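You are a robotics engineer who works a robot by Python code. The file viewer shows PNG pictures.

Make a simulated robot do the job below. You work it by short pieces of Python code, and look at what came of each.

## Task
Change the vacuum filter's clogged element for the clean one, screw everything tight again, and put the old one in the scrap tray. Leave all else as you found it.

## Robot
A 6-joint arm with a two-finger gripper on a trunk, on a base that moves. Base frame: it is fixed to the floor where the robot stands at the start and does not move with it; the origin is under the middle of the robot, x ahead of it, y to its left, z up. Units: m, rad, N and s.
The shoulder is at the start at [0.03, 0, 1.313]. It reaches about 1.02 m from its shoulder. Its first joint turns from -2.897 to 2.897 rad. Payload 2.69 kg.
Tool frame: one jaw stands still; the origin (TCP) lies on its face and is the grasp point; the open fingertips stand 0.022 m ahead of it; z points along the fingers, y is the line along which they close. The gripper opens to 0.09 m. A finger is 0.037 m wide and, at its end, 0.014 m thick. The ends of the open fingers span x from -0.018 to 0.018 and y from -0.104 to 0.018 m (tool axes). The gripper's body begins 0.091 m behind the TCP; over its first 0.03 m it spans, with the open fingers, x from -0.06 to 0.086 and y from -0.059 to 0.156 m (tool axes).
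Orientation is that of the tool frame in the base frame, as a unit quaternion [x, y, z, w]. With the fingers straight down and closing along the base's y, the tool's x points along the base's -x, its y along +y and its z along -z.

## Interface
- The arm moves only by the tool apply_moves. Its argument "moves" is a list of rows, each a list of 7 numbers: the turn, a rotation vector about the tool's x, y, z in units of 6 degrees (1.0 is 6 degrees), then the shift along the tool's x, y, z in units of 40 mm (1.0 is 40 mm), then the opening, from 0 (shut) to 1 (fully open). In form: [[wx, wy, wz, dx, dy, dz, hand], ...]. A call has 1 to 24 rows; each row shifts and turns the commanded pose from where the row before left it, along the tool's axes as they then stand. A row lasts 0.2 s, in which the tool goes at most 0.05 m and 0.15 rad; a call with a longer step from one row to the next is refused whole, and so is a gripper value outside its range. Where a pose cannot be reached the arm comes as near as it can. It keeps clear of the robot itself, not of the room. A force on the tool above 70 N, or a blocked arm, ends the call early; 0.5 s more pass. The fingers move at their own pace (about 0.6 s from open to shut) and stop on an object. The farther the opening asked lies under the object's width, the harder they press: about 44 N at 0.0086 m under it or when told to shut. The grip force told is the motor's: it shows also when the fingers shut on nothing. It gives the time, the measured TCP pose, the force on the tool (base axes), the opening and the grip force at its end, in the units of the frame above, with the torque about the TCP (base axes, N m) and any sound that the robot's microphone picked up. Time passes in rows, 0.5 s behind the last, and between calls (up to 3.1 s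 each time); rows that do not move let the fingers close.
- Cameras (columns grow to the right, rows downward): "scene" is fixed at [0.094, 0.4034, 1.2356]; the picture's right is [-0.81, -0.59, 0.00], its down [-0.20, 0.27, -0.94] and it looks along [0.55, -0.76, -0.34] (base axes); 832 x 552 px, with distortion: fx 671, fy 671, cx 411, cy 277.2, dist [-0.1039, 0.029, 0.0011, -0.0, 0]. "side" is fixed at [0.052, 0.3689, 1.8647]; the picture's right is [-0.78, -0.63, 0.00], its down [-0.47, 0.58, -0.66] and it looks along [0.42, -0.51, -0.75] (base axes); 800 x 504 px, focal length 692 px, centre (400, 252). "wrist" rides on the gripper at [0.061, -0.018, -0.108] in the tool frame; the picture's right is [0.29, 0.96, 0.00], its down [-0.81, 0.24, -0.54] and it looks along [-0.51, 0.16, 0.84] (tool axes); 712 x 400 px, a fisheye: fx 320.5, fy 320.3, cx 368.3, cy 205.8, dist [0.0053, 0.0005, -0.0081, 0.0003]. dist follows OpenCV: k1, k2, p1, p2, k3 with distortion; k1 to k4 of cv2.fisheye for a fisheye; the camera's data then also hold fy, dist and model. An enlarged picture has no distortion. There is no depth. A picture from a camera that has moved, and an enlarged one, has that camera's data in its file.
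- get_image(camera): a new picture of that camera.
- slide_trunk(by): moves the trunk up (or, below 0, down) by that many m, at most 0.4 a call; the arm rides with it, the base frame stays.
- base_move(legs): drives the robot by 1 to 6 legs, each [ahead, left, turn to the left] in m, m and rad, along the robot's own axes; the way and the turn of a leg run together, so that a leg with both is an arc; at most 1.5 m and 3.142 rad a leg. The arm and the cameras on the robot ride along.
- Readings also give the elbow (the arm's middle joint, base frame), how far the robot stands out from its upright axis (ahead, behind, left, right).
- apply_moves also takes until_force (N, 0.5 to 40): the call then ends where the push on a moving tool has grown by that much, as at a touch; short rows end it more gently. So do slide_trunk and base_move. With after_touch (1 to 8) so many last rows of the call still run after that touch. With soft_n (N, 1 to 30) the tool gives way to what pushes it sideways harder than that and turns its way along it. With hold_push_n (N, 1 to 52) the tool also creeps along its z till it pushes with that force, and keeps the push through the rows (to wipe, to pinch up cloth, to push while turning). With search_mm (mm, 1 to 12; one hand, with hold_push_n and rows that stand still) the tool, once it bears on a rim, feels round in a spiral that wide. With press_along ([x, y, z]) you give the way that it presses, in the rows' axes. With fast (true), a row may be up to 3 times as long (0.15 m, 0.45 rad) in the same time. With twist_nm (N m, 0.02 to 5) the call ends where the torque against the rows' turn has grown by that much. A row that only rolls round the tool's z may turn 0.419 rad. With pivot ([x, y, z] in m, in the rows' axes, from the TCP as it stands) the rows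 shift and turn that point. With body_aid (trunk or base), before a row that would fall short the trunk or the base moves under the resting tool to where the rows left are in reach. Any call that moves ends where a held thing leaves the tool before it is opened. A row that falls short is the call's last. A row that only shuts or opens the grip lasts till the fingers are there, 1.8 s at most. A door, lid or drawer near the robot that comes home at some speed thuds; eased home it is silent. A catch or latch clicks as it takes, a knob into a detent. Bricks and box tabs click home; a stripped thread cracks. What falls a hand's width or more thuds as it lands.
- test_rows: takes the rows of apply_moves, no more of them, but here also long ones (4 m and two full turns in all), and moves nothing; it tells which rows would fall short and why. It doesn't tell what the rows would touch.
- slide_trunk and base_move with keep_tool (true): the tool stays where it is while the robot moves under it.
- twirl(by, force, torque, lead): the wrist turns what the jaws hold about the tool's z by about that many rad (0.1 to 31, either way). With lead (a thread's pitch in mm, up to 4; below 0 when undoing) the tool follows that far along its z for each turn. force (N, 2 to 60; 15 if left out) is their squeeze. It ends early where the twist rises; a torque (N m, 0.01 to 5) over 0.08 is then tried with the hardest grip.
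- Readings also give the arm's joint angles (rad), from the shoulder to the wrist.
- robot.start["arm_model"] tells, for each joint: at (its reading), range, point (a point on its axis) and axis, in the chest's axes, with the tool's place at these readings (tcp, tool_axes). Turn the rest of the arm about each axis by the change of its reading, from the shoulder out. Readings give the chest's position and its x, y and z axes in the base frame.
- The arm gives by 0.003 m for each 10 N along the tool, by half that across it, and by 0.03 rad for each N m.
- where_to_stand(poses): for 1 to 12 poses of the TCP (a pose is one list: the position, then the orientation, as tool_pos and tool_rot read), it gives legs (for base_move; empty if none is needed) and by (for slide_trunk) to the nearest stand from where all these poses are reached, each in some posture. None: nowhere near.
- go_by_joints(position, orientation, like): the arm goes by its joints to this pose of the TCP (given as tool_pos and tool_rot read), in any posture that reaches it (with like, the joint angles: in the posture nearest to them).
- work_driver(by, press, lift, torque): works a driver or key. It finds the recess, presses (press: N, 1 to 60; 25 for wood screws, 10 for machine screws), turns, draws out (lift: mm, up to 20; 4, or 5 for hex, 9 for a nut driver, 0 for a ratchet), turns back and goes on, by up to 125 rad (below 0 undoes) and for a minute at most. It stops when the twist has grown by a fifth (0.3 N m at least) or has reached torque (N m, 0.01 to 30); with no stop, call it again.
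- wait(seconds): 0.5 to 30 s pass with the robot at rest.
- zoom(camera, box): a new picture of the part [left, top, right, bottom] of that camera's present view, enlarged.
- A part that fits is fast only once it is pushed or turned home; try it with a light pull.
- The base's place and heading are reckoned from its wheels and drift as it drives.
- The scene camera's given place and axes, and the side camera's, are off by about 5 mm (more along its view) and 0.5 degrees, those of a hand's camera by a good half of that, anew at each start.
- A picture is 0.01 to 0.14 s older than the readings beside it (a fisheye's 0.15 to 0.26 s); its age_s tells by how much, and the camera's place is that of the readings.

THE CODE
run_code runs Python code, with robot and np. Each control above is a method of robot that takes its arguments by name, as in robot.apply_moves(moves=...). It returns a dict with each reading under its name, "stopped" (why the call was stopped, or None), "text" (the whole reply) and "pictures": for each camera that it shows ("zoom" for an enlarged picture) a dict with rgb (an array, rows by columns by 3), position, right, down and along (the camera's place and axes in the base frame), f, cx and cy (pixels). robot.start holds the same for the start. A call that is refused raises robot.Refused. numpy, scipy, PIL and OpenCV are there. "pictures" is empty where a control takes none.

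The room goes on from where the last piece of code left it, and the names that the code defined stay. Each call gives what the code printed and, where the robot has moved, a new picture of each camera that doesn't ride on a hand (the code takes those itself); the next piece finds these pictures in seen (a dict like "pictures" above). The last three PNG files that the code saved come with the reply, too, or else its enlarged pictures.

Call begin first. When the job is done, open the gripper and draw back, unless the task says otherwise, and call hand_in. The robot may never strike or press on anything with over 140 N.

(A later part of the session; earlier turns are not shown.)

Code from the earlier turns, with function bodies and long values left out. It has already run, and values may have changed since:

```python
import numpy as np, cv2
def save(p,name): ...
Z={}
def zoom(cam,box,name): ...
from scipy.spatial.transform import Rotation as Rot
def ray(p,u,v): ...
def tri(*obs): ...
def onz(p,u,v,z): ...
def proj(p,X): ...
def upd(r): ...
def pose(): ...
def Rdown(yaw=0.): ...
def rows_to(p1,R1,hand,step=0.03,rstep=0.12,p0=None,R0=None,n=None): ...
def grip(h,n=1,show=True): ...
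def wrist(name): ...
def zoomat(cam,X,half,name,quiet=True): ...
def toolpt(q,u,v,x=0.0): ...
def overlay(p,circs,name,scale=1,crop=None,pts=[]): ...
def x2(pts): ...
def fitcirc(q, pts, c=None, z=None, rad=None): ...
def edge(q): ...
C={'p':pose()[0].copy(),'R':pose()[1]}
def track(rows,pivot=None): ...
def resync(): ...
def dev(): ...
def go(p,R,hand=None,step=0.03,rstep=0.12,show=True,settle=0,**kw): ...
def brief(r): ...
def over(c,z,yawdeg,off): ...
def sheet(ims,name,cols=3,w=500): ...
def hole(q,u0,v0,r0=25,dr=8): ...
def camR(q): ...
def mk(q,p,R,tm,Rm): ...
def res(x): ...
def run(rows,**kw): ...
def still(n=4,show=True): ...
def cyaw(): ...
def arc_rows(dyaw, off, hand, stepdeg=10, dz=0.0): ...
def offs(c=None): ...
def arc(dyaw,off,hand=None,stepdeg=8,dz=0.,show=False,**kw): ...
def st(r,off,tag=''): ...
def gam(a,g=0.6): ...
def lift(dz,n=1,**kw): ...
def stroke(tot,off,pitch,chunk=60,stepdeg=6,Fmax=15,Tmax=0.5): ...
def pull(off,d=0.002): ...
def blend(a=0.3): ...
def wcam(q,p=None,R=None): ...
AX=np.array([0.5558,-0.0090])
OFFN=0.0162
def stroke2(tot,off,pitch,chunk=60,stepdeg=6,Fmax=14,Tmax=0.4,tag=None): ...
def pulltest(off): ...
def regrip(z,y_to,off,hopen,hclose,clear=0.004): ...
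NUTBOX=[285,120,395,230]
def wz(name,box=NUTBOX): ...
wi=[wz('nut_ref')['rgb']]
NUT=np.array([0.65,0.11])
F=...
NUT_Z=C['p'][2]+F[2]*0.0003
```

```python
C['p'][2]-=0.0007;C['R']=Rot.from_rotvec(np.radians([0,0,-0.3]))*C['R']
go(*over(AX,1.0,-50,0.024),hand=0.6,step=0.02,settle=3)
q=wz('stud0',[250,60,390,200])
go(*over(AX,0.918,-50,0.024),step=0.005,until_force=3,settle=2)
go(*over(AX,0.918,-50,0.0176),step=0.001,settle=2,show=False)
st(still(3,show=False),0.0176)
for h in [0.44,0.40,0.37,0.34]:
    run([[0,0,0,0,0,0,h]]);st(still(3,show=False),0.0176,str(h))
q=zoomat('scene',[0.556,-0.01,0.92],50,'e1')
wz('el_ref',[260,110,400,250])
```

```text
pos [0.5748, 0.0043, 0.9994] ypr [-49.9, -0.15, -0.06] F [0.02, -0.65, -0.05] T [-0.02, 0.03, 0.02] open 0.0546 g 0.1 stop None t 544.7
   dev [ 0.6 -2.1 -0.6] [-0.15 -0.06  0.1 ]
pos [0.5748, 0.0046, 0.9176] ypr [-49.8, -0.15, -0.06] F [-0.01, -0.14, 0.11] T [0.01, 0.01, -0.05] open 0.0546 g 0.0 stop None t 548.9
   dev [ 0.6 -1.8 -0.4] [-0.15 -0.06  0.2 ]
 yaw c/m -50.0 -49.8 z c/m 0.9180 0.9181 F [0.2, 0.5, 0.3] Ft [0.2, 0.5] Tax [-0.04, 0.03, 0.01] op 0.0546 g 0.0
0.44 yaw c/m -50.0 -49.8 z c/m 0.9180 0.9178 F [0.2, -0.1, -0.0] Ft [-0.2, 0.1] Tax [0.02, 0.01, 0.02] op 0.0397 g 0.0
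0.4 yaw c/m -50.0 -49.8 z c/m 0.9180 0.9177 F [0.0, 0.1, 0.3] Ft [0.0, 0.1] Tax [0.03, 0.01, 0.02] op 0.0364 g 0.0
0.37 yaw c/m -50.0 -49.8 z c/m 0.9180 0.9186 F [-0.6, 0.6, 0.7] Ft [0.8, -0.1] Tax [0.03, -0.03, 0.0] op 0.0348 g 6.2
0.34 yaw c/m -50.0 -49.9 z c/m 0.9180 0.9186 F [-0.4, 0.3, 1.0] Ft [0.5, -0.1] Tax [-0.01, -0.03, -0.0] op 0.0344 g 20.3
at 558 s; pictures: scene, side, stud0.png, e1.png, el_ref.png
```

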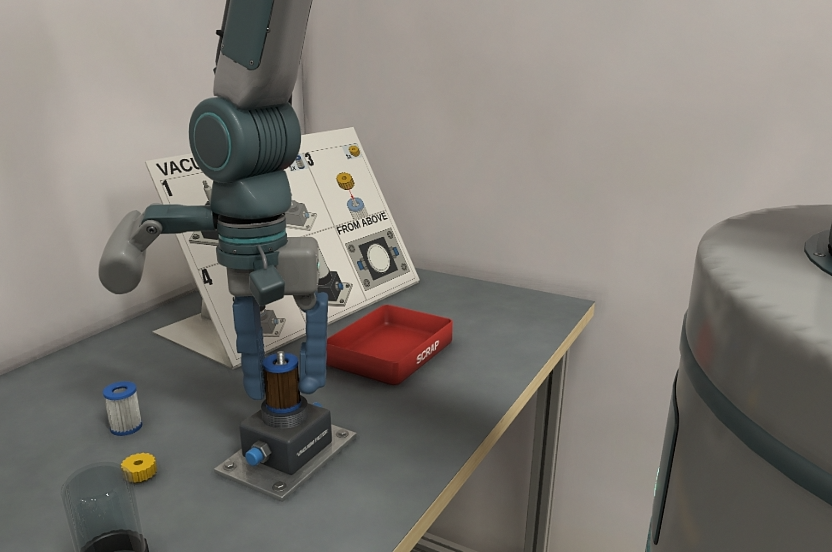

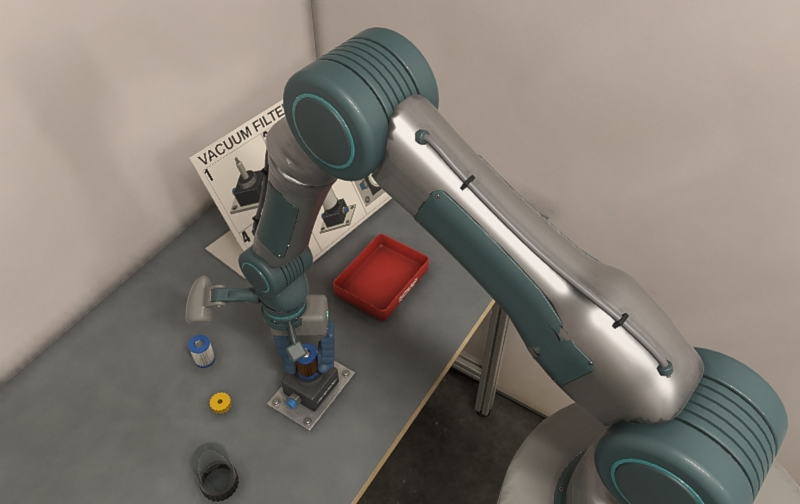

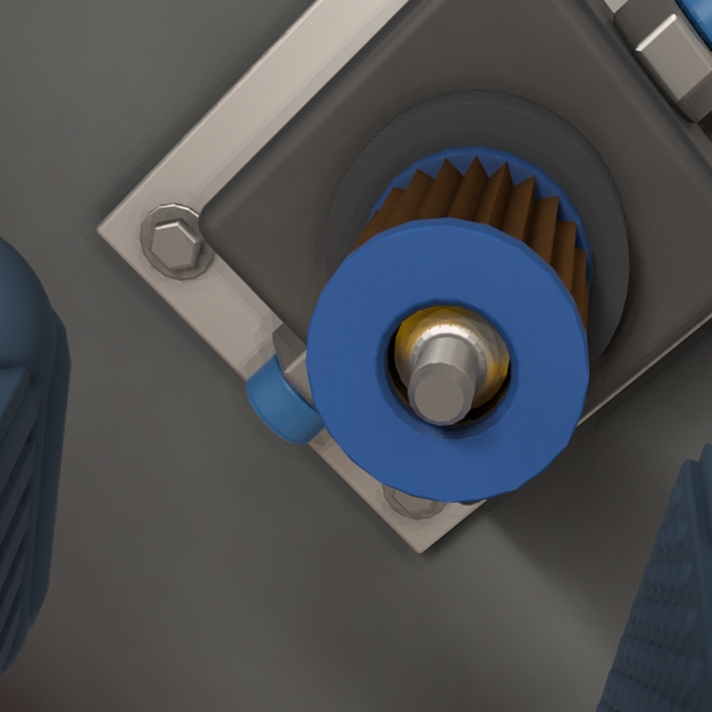

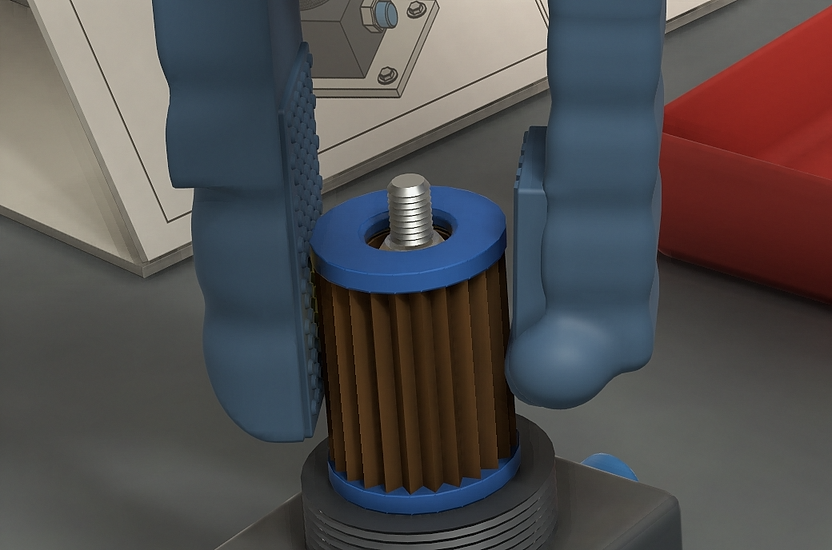

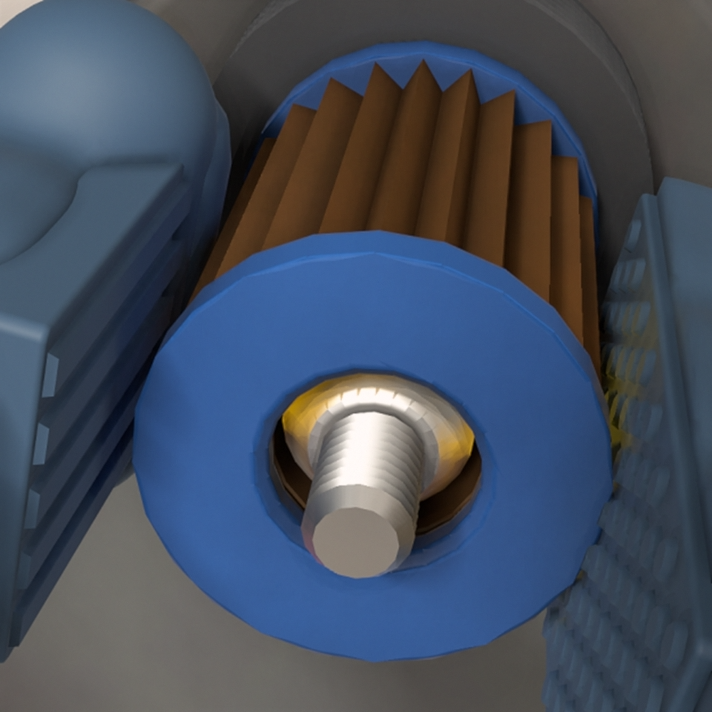

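```python
OFFE=0.0176
run([[0,0,0,0,0,0,0.32]])
wi=[]
for i in range(8):
    d=0.003 if i<2 else 0.012
    r=lift(d,max(2,int(d/0.002)));r=still(3,show=False);F,_=st(r,OFFE,'lift')
    if i in(1,4,7): wi.append(wz('el_ref2',[260,110,400,250])['rgb'])
    if F[2]<-6 or r['opening']<0.032: break
q=zoomat('scene',[0.556,-0.01,0.945],85,'e1')
sheet([Z['el_ref']['rgb']]+wi,'sheet',cols=2,w=600)
```

```text
lift yaw c/m -50.0 -49.9 z c/m 0.9210 0.9200 F [-2.1, -1.2, -0.1] Ft [0.5, -2.4] Tax [0.03, -0.04, -0.0] op 0.0344 g 26.3
lift yaw c/m -50.0 -49.9 z c/m 0.9240 0.9219 F [-3.2, -0.8, -0.8] Ft [1.4, -2.9] Tax [0.0, -0.02, 0.03] op 0.0344 g 25.6
lift yaw c/m -50.0 -49.8 z c/m 0.9360 0.9354 F [-1.6, -2.6, -0.7] Ft [-1.0, -2.9] Tax [0.0, 0.02, 0.01] op 0.0344 g 25.9
lift yaw c/m -50.0 -49.8 z c/m 0.9480 0.9486 F [0.0, 0.0, -0.1] Ft [-0.0, 0.0] Tax [-0.0, 0.01, -0.0] op 0.0344 g 26.0
lift yaw c/m -50.0 -50.1 z c/m 0.9600 0.9608 F [-2.0, -0.3, -0.2] Ft [1.1, -1.7] Tax [-0.01, 0.07, -0.0] op 0.0344 g 25.7
lift yaw c/m -50.0 -49.8 z c/m 0.9720 0.9718 F [0.2, 0.1, -0.0] Ft [-0.0, 0.2] Tax [-0.0, 0.0, -0.02] op 0.0344 g 25.7
lift yaw c/m -50.0 -49.8 z c/m 0.9840 0.9838 F [-0.0, 0.0, -0.3] Ft [0.0, -0.0] Tax [0.03, 0.02, 0.03] op 0.0344 g 24.8
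lift yaw c/m -50.0 -49.8 z c/m 0.9960 0.9958 F [0.1, 0.2, -0.4] Ft [0.1, 0.3] Tax [0.03, 0.01, 0.01] op 0.0344 g 25.2
at 575 s; pictures: scene, side, el_ref2.png, e1.png, sheet.png
```

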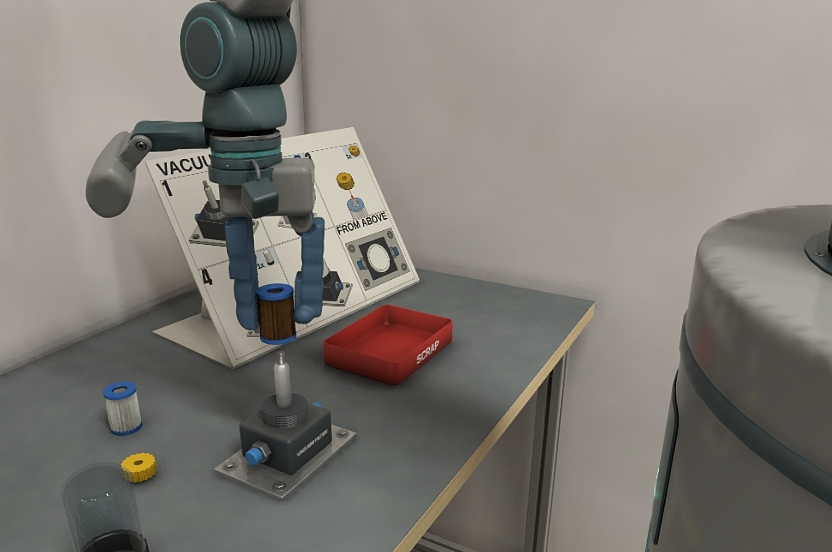

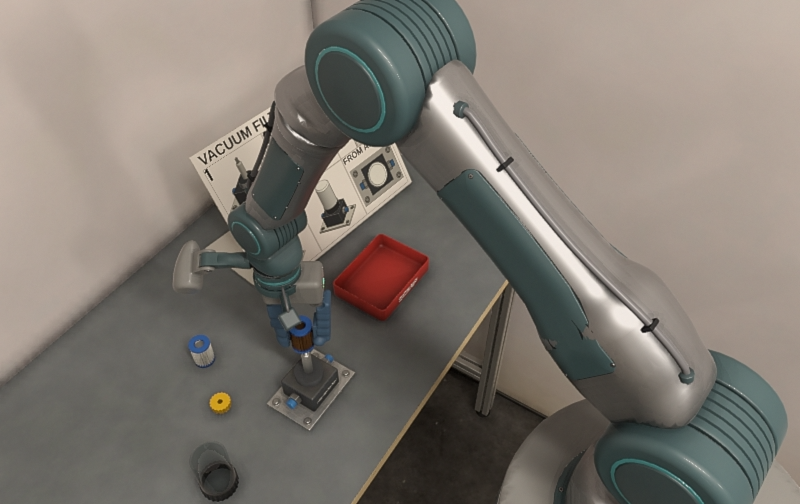

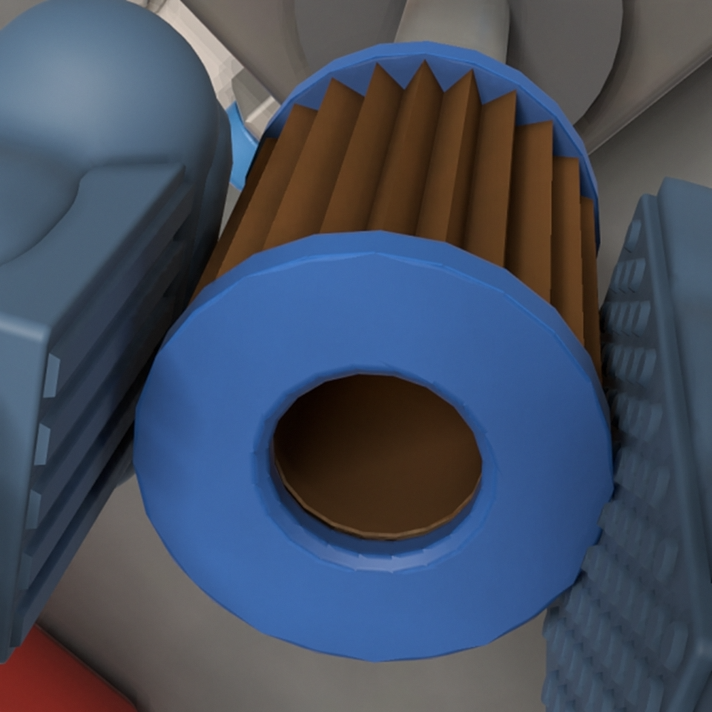

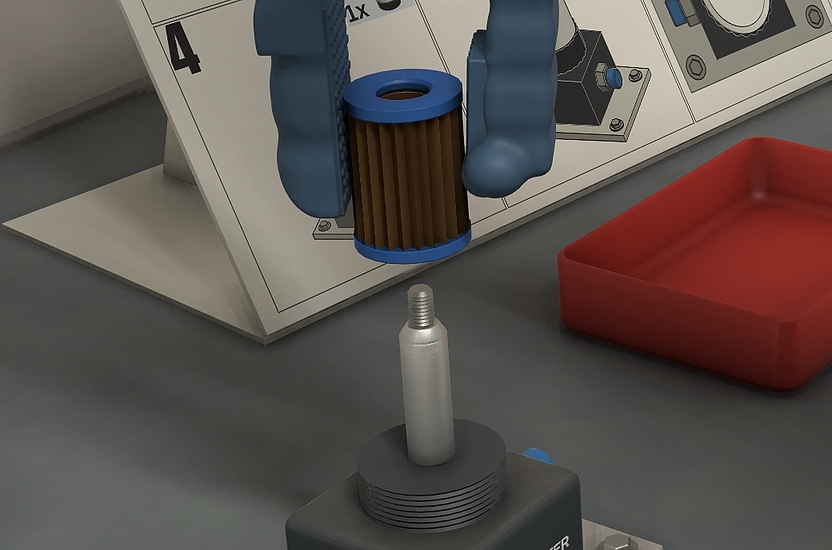

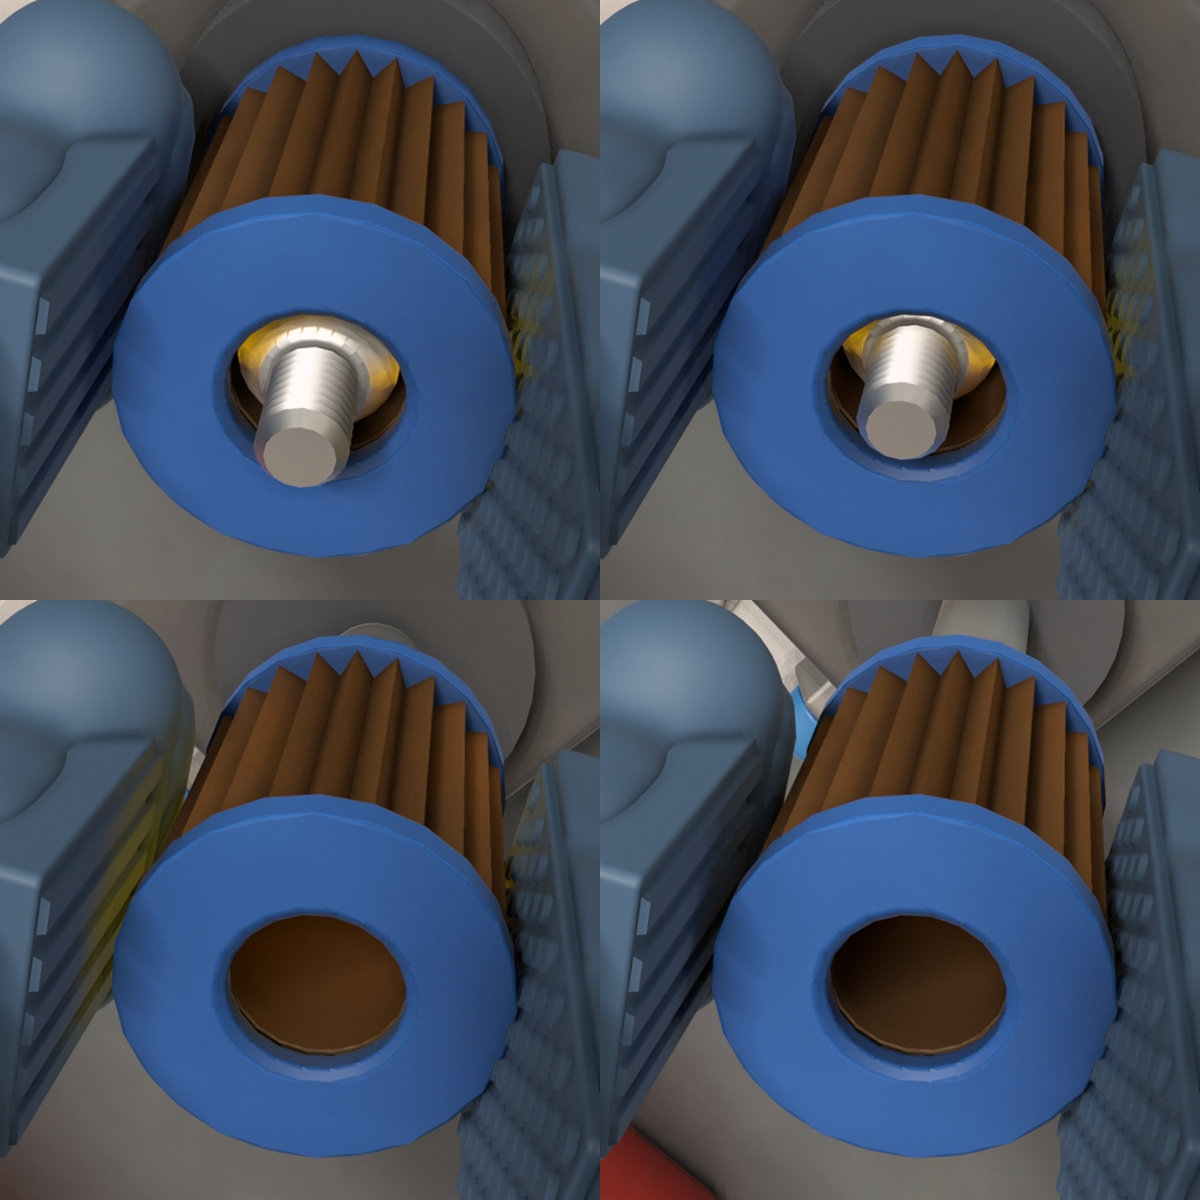

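```python
TR=np.array([0.614,-0.258])
go(*over(AX,1.01,-50,OFFE),step=0.01,show=False)
go(*over(TR,1.01,5,OFFE),step=0.015,show=False)
go(*over(TR,0.93,5,OFFE),step=0.012,settle=3)
w=wrist('w');wc=wcam(w)
overlay(wc,[([TR[0],TR[1],0.823],0.018)],'ov',scale=2,pts=[[0.556,-0.203,0.853],[0.562,-0.344,0.853],[0.665,-0.186,0.853],[0.6745,-0.334,0.853]])
```

```text
pos [0.6151, -0.242, 0.931] ypr [5.27, -0.01, 0.11] F [0.3, -0.07, -0.39] T [0.04, -0.01, 0.03] open 0.0344 g 25.1 stop None t 582.0
   dev [ 2.6 -1.5  1. ] [0.11 0.   0.27]
at 582 s; pictures: scene, side, w.png, ov.png
```

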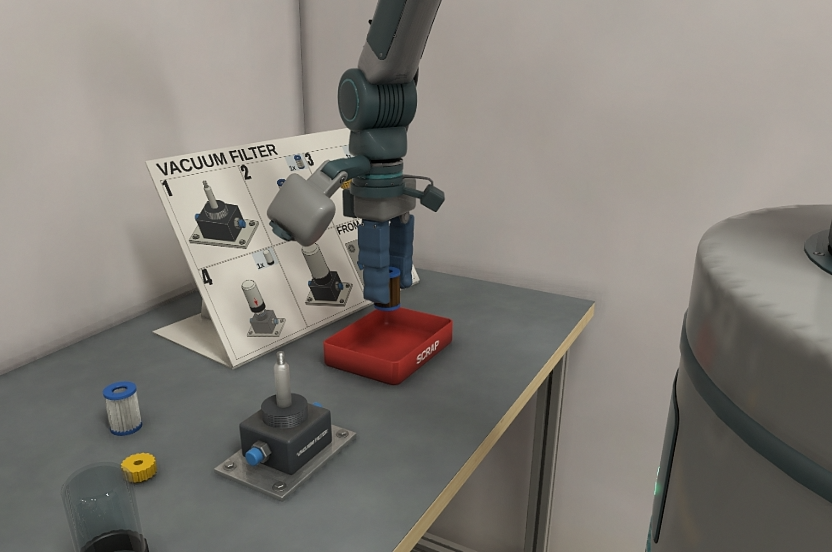

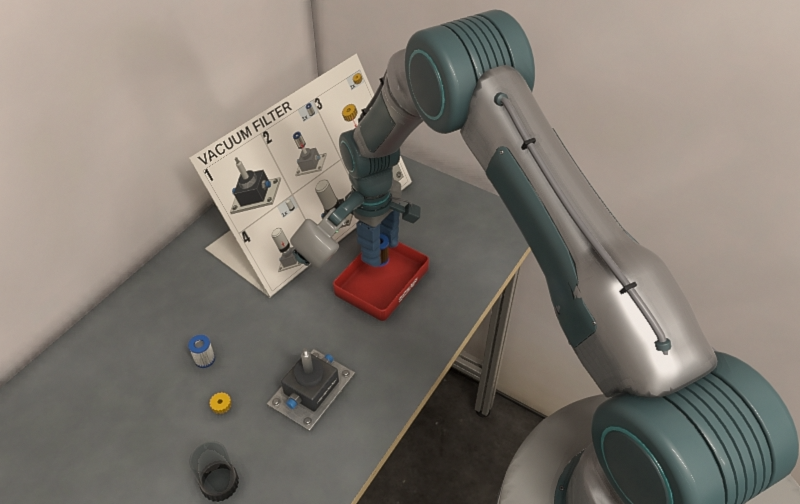

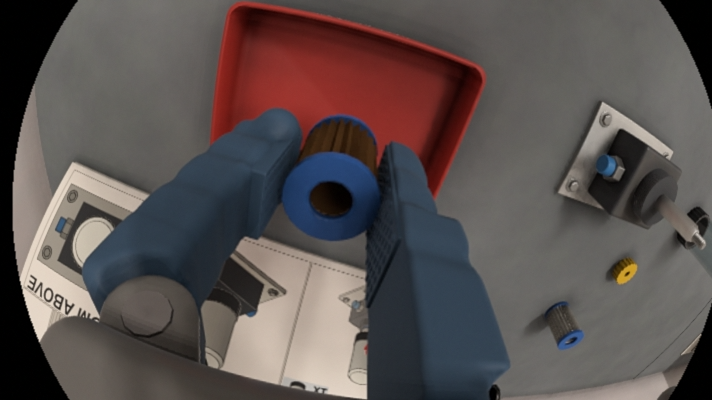

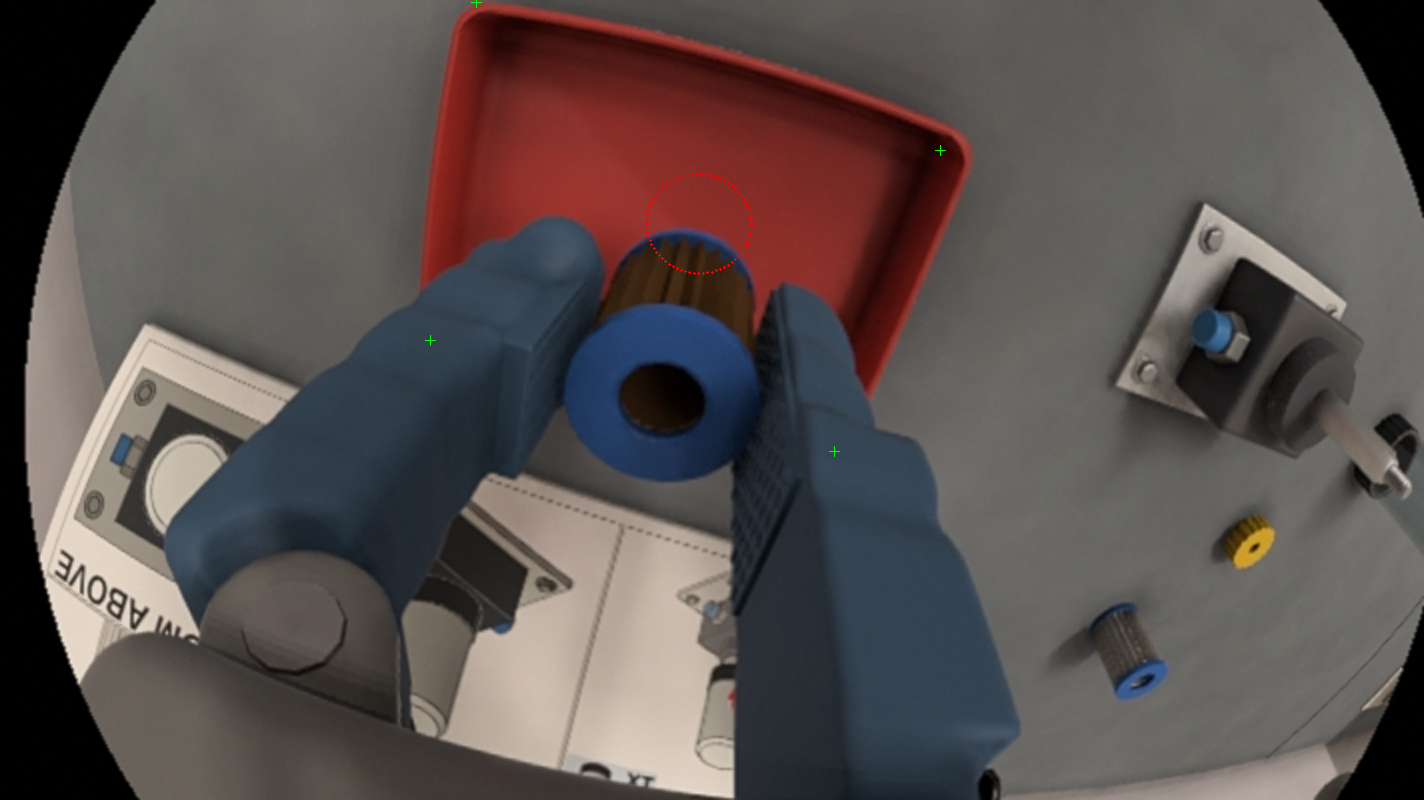

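```python
go(*over(TR,0.872,5,OFFE),step=0.006,settle=2,until_force=4)
r=go(*over(TR,0.850,5,OFFE),step=0.001,until_force=2.0)
F,_=st(still(4,show=False),OFFE)
for i in range(3):
    if F[2]>0.8: break
    lift(-0.0005);F,_=st(still(4,show=False),OFFE)
assert F[2]>0.8
for h in [0.37,0.42,0.52]: run([[0,0,0,0,0,0,h]])
st(still(3,show=False),OFFE)
go(*over(TR,C['p'][2],5,0.022),step=0.002,show=False)
go(*over(TR,0.92,5,0.022),step=0.008,show=False)
go(*over(TR,1.01,5,0.022),step=0.02)
q=zoomat('scene',[TR[0],TR[1],0.85],55,'e1')
```

```text
pos [0.6143, -0.2403, 0.8717] ypr [5.27, -0.01, 0.11] F [0.0, -0.27, -0.45] T [0.0, -0.04, 0.02] open 0.0344 g 25.7 stop None t 584.9
   dev [ 1.8  0.2 -0.3] [0.11 0.   0.27]
pos [0.6148, -0.2416, 0.8608] ypr [5.27, -0.01, 0.11] F [0.3, 0.1, 0.3] T [-0.02, 0.0, -0.02] open 0.0344 g 25.3 stop stopped in row 14: the force on the tool changed by as much as was asked; the commanded pose now lies on the row's line, as far along as the tool got t 588.3
   | stopped in row 14: the force on the tool changed by as much as was asked; the commanded pose now lies on the row's line, as far along as the tool got
   dev [ 2.3 -1.1  0. ] [0.11 0.   0.27]
 yaw c/m 5.0 5.3 z c/m 0.8608 0.8609 F [0.1, -0.2, 0.0] Ft [-0.1, -0.2] Tax [-0.02, 0.02, -0.0] op 0.0344 g 26.0
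 yaw c/m 5.0 5.3 z c/m 0.8603 0.8606 F [-0.2, -0.2, 0.9] Ft [0.2, -0.1] Tax [0.02, -0.03, -0.02] op 0.0344 g 25.7
 yaw c/m 5.0 5.3 z c/m 0.8603 0.8601 F [-0.4, 0.2, -0.1] Ft [0.3, 0.3] Tax [-0.0, -0.0, -0.0] op 0.0475 g 0.1
pos [0.6142, -0.2358, 1.0094] ypr [5.27, 0.11, 0.12] F [-1.6, 0.0, 0.1] T [-0.01, 0.02, 0.0] open 0.0475 g 0.0 stop None t 597.4
   dev [ 2.1  0.3 -0.6] [0.11 0.12 0.27]
at 597 s; pictures: scene, side, e1.png
```

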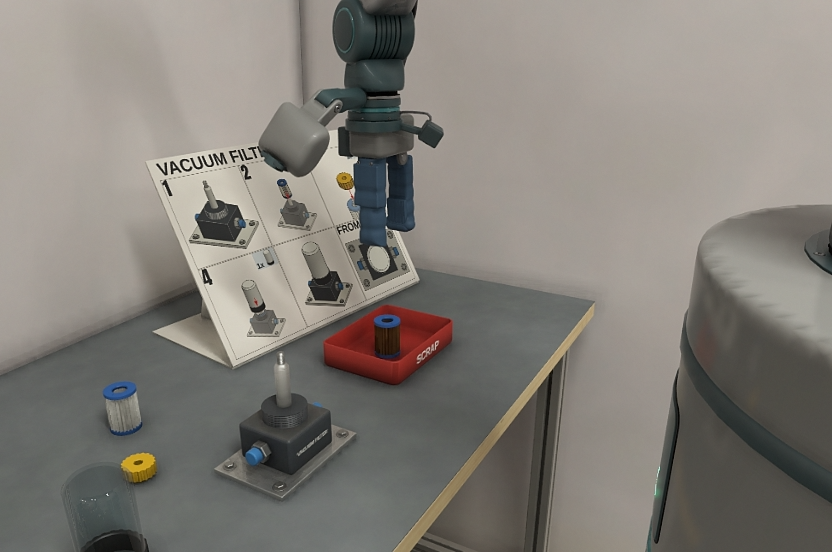

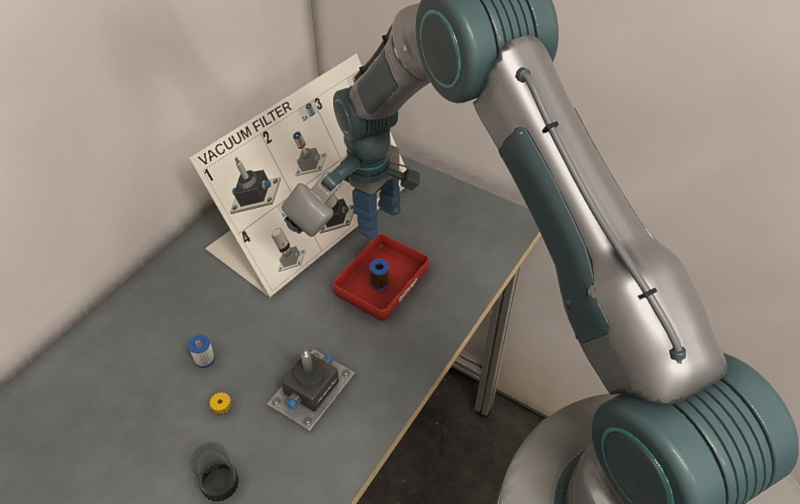

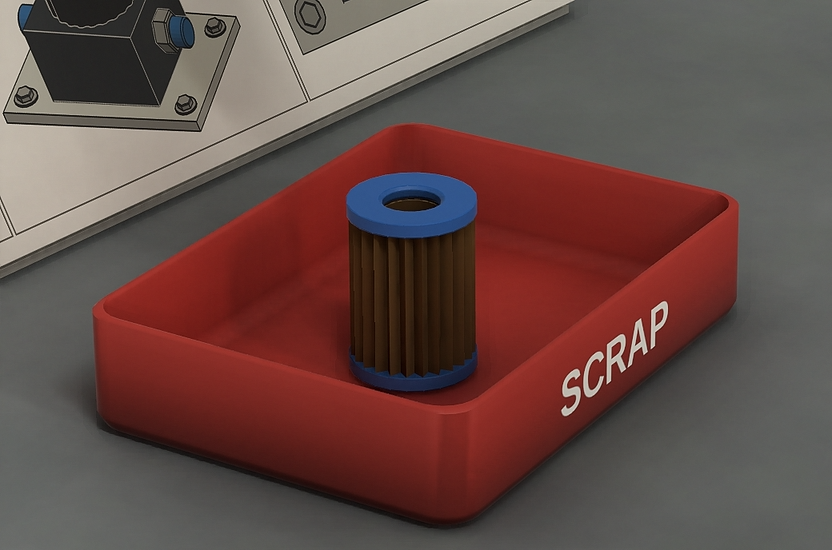

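```python
C['p']=C['p']+np.array([0.0012,-0.0004,0]);
EL=np.array([0.743,0.066])
go(*over([0.62,-0.05],1.02,-10,0.022),step=0.025,show=False,hand=0.62)
go(*over(EL,1.0,-20,0.026),step=0.025,show=False)
r=go(*over(EL,0.925,-20,0.026),step=0.012,settle=5)
print(r['joint angles'],r['chest position'])
q=wz('cl0',[250,60,400,210])
def blue_top(q,u0,v0,r0,dr=25):
    # outline of the bore's dark rim / cap outer edge by radial gradient
    from scipy.ndimage import map_coordinates
    g=cv2.GaussianBlur(q['rgb'].astype(np.float32),(0,0),0.8);s=g[...,2]-g[...,0]
    P=[]
    for a in np.linspace(0,2*np.pi,72,endpoint=False):
        rr=np.arange(r0-dr,r0+dr,0.25);val=map_coordinates(s,[v0+rr*np.sin(a),u0+rr*np.cos(a)],order=1)
        k=np.argmin(np.gradient(val));P.append([u0+rr[k]*np.cos(a),v0+rr[k]*np.sin(a)])
    return np.array(P)
overlay(wcam(q),[([EL[0],EL[1],0.871],0.018),([EL[0],EL[1],0.825],0.018)],'ov')
q0=Z['stud0'];overlay(wcam(q0,q0['Cp'],q0['CR']),[([AX[0],AX[1],0.932],0.018),([AX[0],AX[1],0.886],0.018),([AX[0],AX[1],0.9425],0.003)],'ov2')
```

```text
pos [0.7512, 0.0919, 0.9249] ypr [-19.7, -0.36, -0.05] F [0.17, 0.12, -0.15] T [0.0, 0.01, -0.04] open 0.0564 g 0.1 stop None t 604.7
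   dev [-0.7  1.5 -0.1] [-0.17 -0.32  0.3 ]
[-0.127, 1.335, 0.0, 0.908, -0.005, 0.888, 0.475] [0.0063, 0.0012, 1.3124]
at 605 s; pictures: scene, side, cl0.png, ov.png, ov2.png
```

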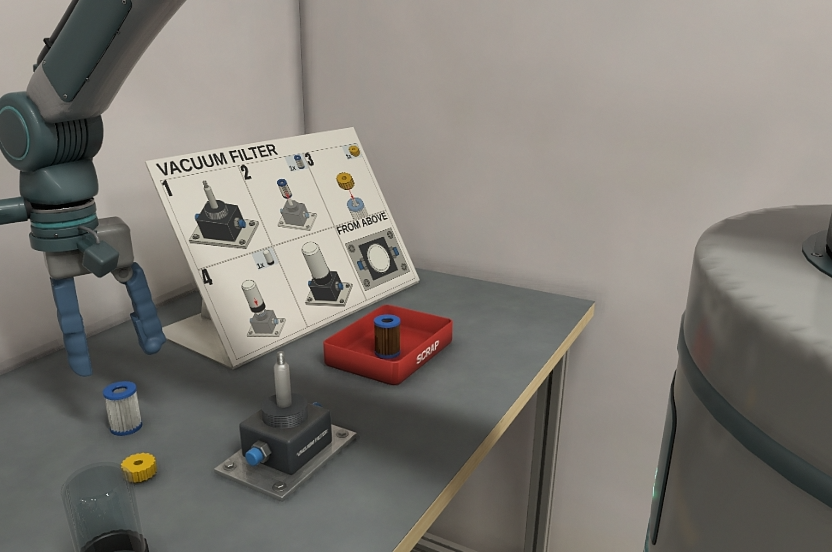

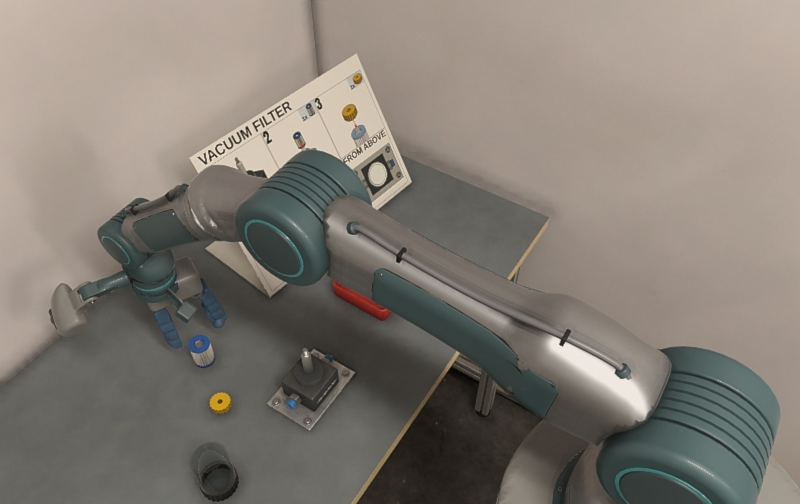

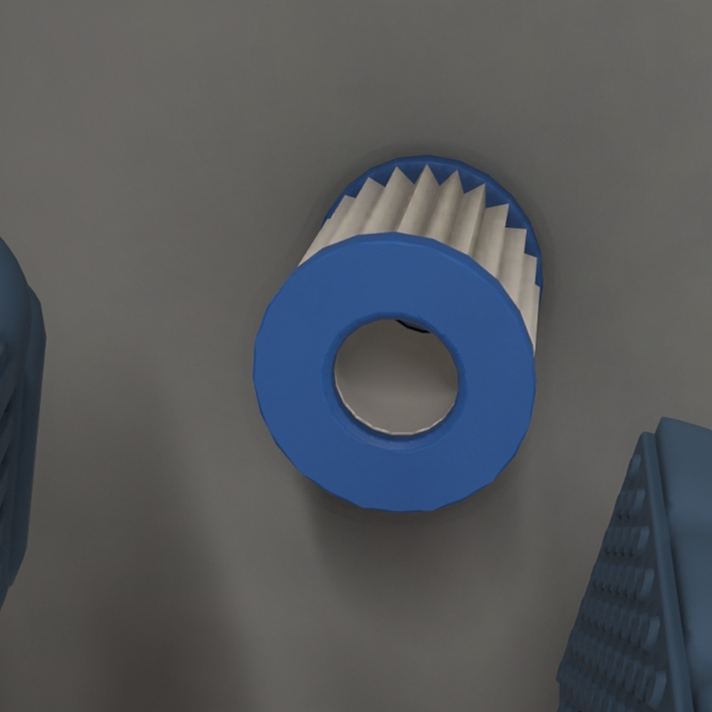

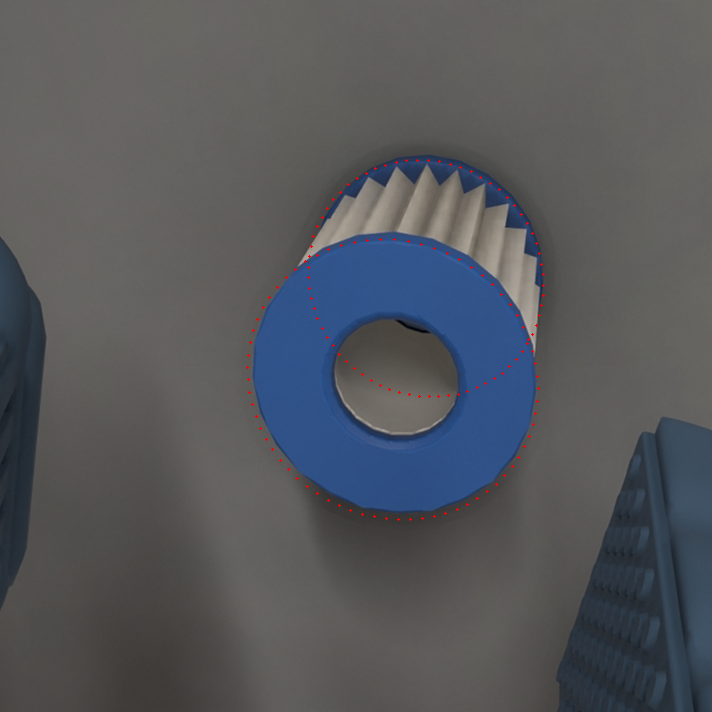

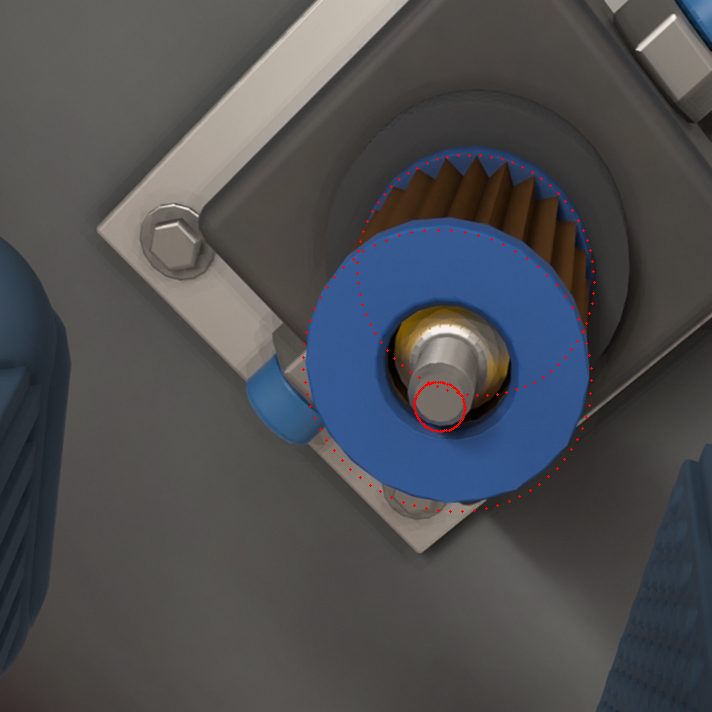

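```python
go(*over(EL,0.857,-20,0.025),step=0.005,until_force=3,settle=2)
go(*over(EL,0.857,-20,0.0182),step=0.001,settle=3,show=False)
wz('cl1',[260,110,400,250])
for h in [0.48,0.43,0.40,0.37,0.34,0.32]:
    run([[0,0,0,0,0,0,h]]);st(still(3,show=False),0.0176,str(h))
wz('cl2',[260,110,400,250])
q=zoomat('scene',[EL[0],EL[1],0.85],45,'e1')
sheet([Z['el_ref']['rgb'],Z['cl1']['rgb'],Z['cl2']['rgb']],'sheet',cols=3,w=560)
```

```text
pos [0.75, 0.0896, 0.8569] ypr [-19.7, -0.36, -0.05] F [0.17, 0.05, 0.15] T [0.02, 0.03, 0.02] open 0.0564 g 0.1 stop None t 608.1
   dev [-1.6  0.1 -0.1] [-0.17 -0.32  0.3 ]
0.48 yaw c/m -20.0 -19.8 z c/m 0.8570 0.8567 F [-0.0, -0.1, -0.0] Ft [0.0, -0.1] Tax [-0.0, -0.02, -0.02] op 0.0435 g 0.0
0.43 yaw c/m -20.0 -19.8 z c/m 0.8570 0.8574 F [0.0, 0.1, 0.0] Ft [0.0, 0.1] Tax [-0.01, 0.01, -0.02] op 0.0391 g 0.0
0.4 yaw c/m -20.0 -19.8 z c/m 0.8570 0.8571 F [-0.0, -0.2, -0.2] Ft [-0.1, -0.2] Tax [-0.01, 0.01, 0.02] op 0.0359 g 0.1
0.37 yaw c/m -20.0 -19.7 z c/m 0.8570 0.8573 F [0.1, 0.1, 0.5] Ft [-0.0, 0.2] Tax [0.01, -0.02, -0.01] op 0.0347 g 8.3
0.34 yaw c/m -20.0 -19.7 z c/m 0.8570 0.8573 F [-0.1, -0.0, 0.4] Ft [0.1, -0.1] Tax [0.02, -0.0, 0.0] op 0.0342 g 20.0
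0.32 yaw c/m -20.0 -19.7 z c/m 0.8570 0.8570 F [-0.2, -0.6, 1.0] Ft [-0.0, -0.6] Tax [0.02, 0.01, -0.01] op 0.0342 g 25.9
at 619 s; pictures: scene, side, cl2.png, e1.png, sheet.png
```

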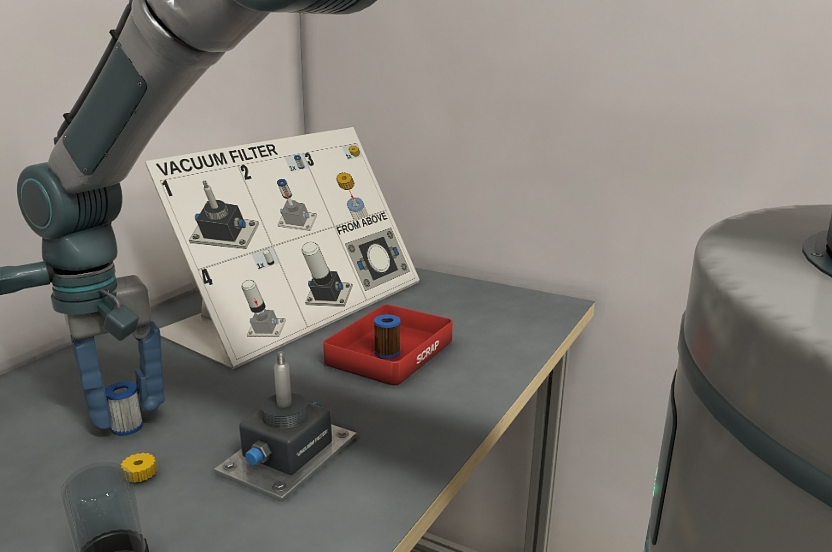

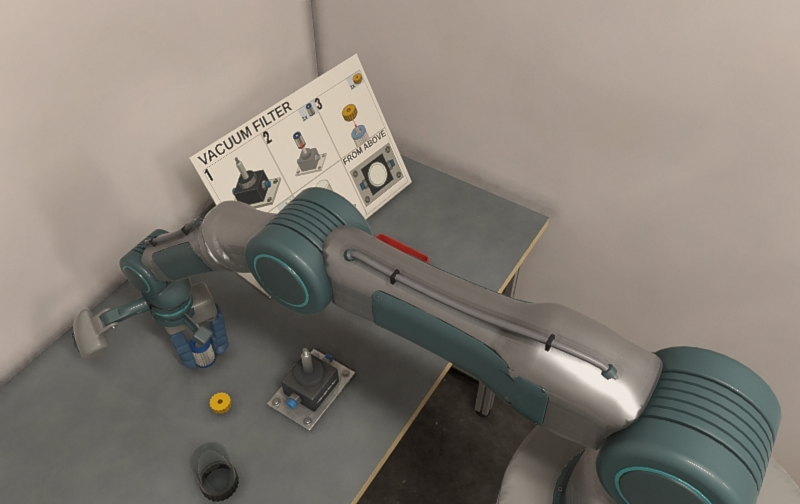

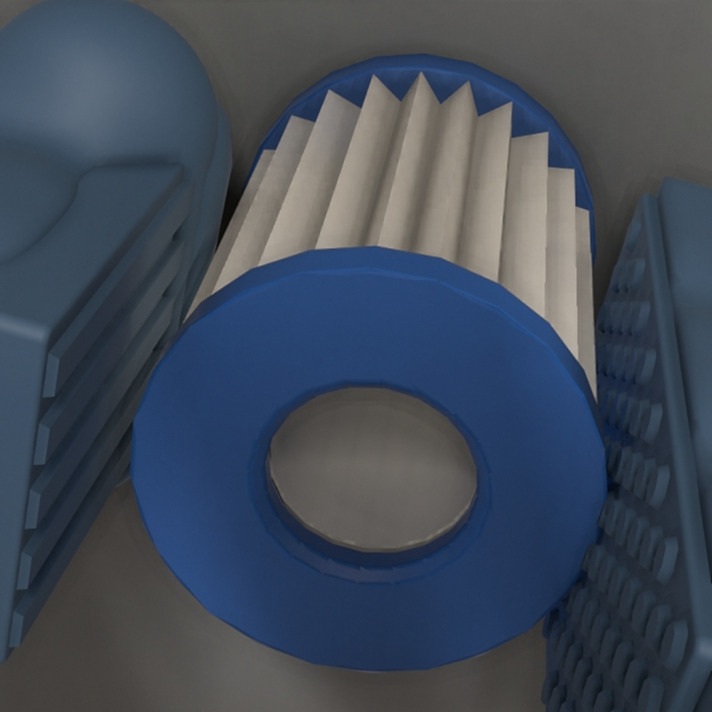

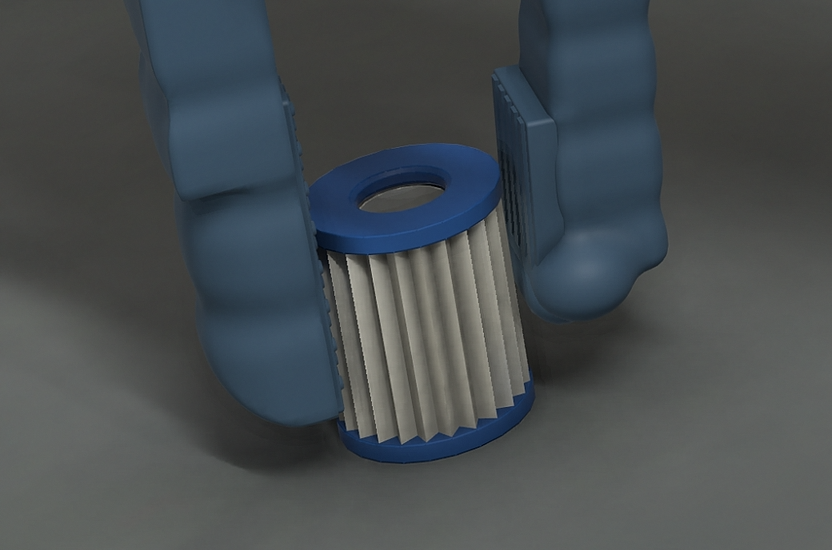

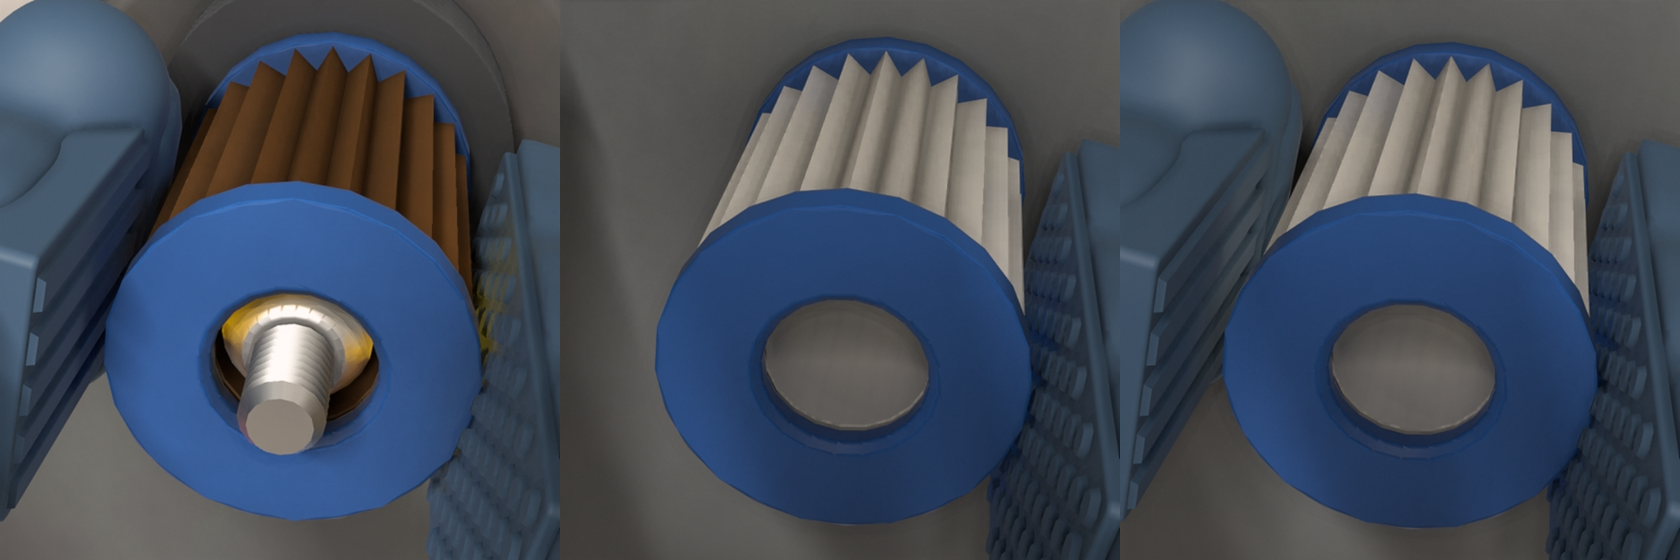

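```python
go(*over(EL,0.875,-20,0.0182),step=0.004,show=False)
go(*over(EL,1.005,-20,0.0182),step=0.015)
go(*over(AX,1.005,-50,OFFE),step=0.015,settle=3)
go(*over(AX,0.996,-50,OFFE),step=0.003,settle=4)
q=wz('cl3',[260,110,400,250]);wrist('w')
q=zoomat('scene',[0.556,-0.01,0.945],50,'e1')
q=zoomat('side',[0.556,-0.01,0.945],42,'e2')
sheet([Z['el_ref2']['rgb'],Z['cl3']['rgb']],'sheet',cols=2,w=712)
```

```text
pos [0.7497, 0.0831, 1.0042] ypr [-19.7, -0.34, 0.06] F [0.0, -0.7, -0.2] T [0.02, 0.0, 0.01] open 0.0342 g 26.3 stop None t 622.5
   dev [ 0.5 -0.  -0.8] [-0.06 -0.34  0.3 ]
pos [0.5678, 0.0008, 1.0051] ypr [-49.69, -0.05, -0.1] F [-0.15, -0.04, -0.1] T [0.0, 0.01, 0.0] open 0.0342 g 25.0 stop None t 626.1
   dev [-1.5 -1.5  0.1] [-0.1   0.05  0.31]
pos [0.5677, 0.0009, 0.9946] ypr [-49.69, -0.15, -0.06] F [0.09, 0.24, -0.14] T [0.01, -0.01, -0.03] open 0.0342 g 25.8 stop None t 627.8
   dev [-1.6 -1.4 -1.4] [-0.15 -0.06  0.31]
at 628 s; pictures: scene, side, e1.png, e2.png, sheet.png
```

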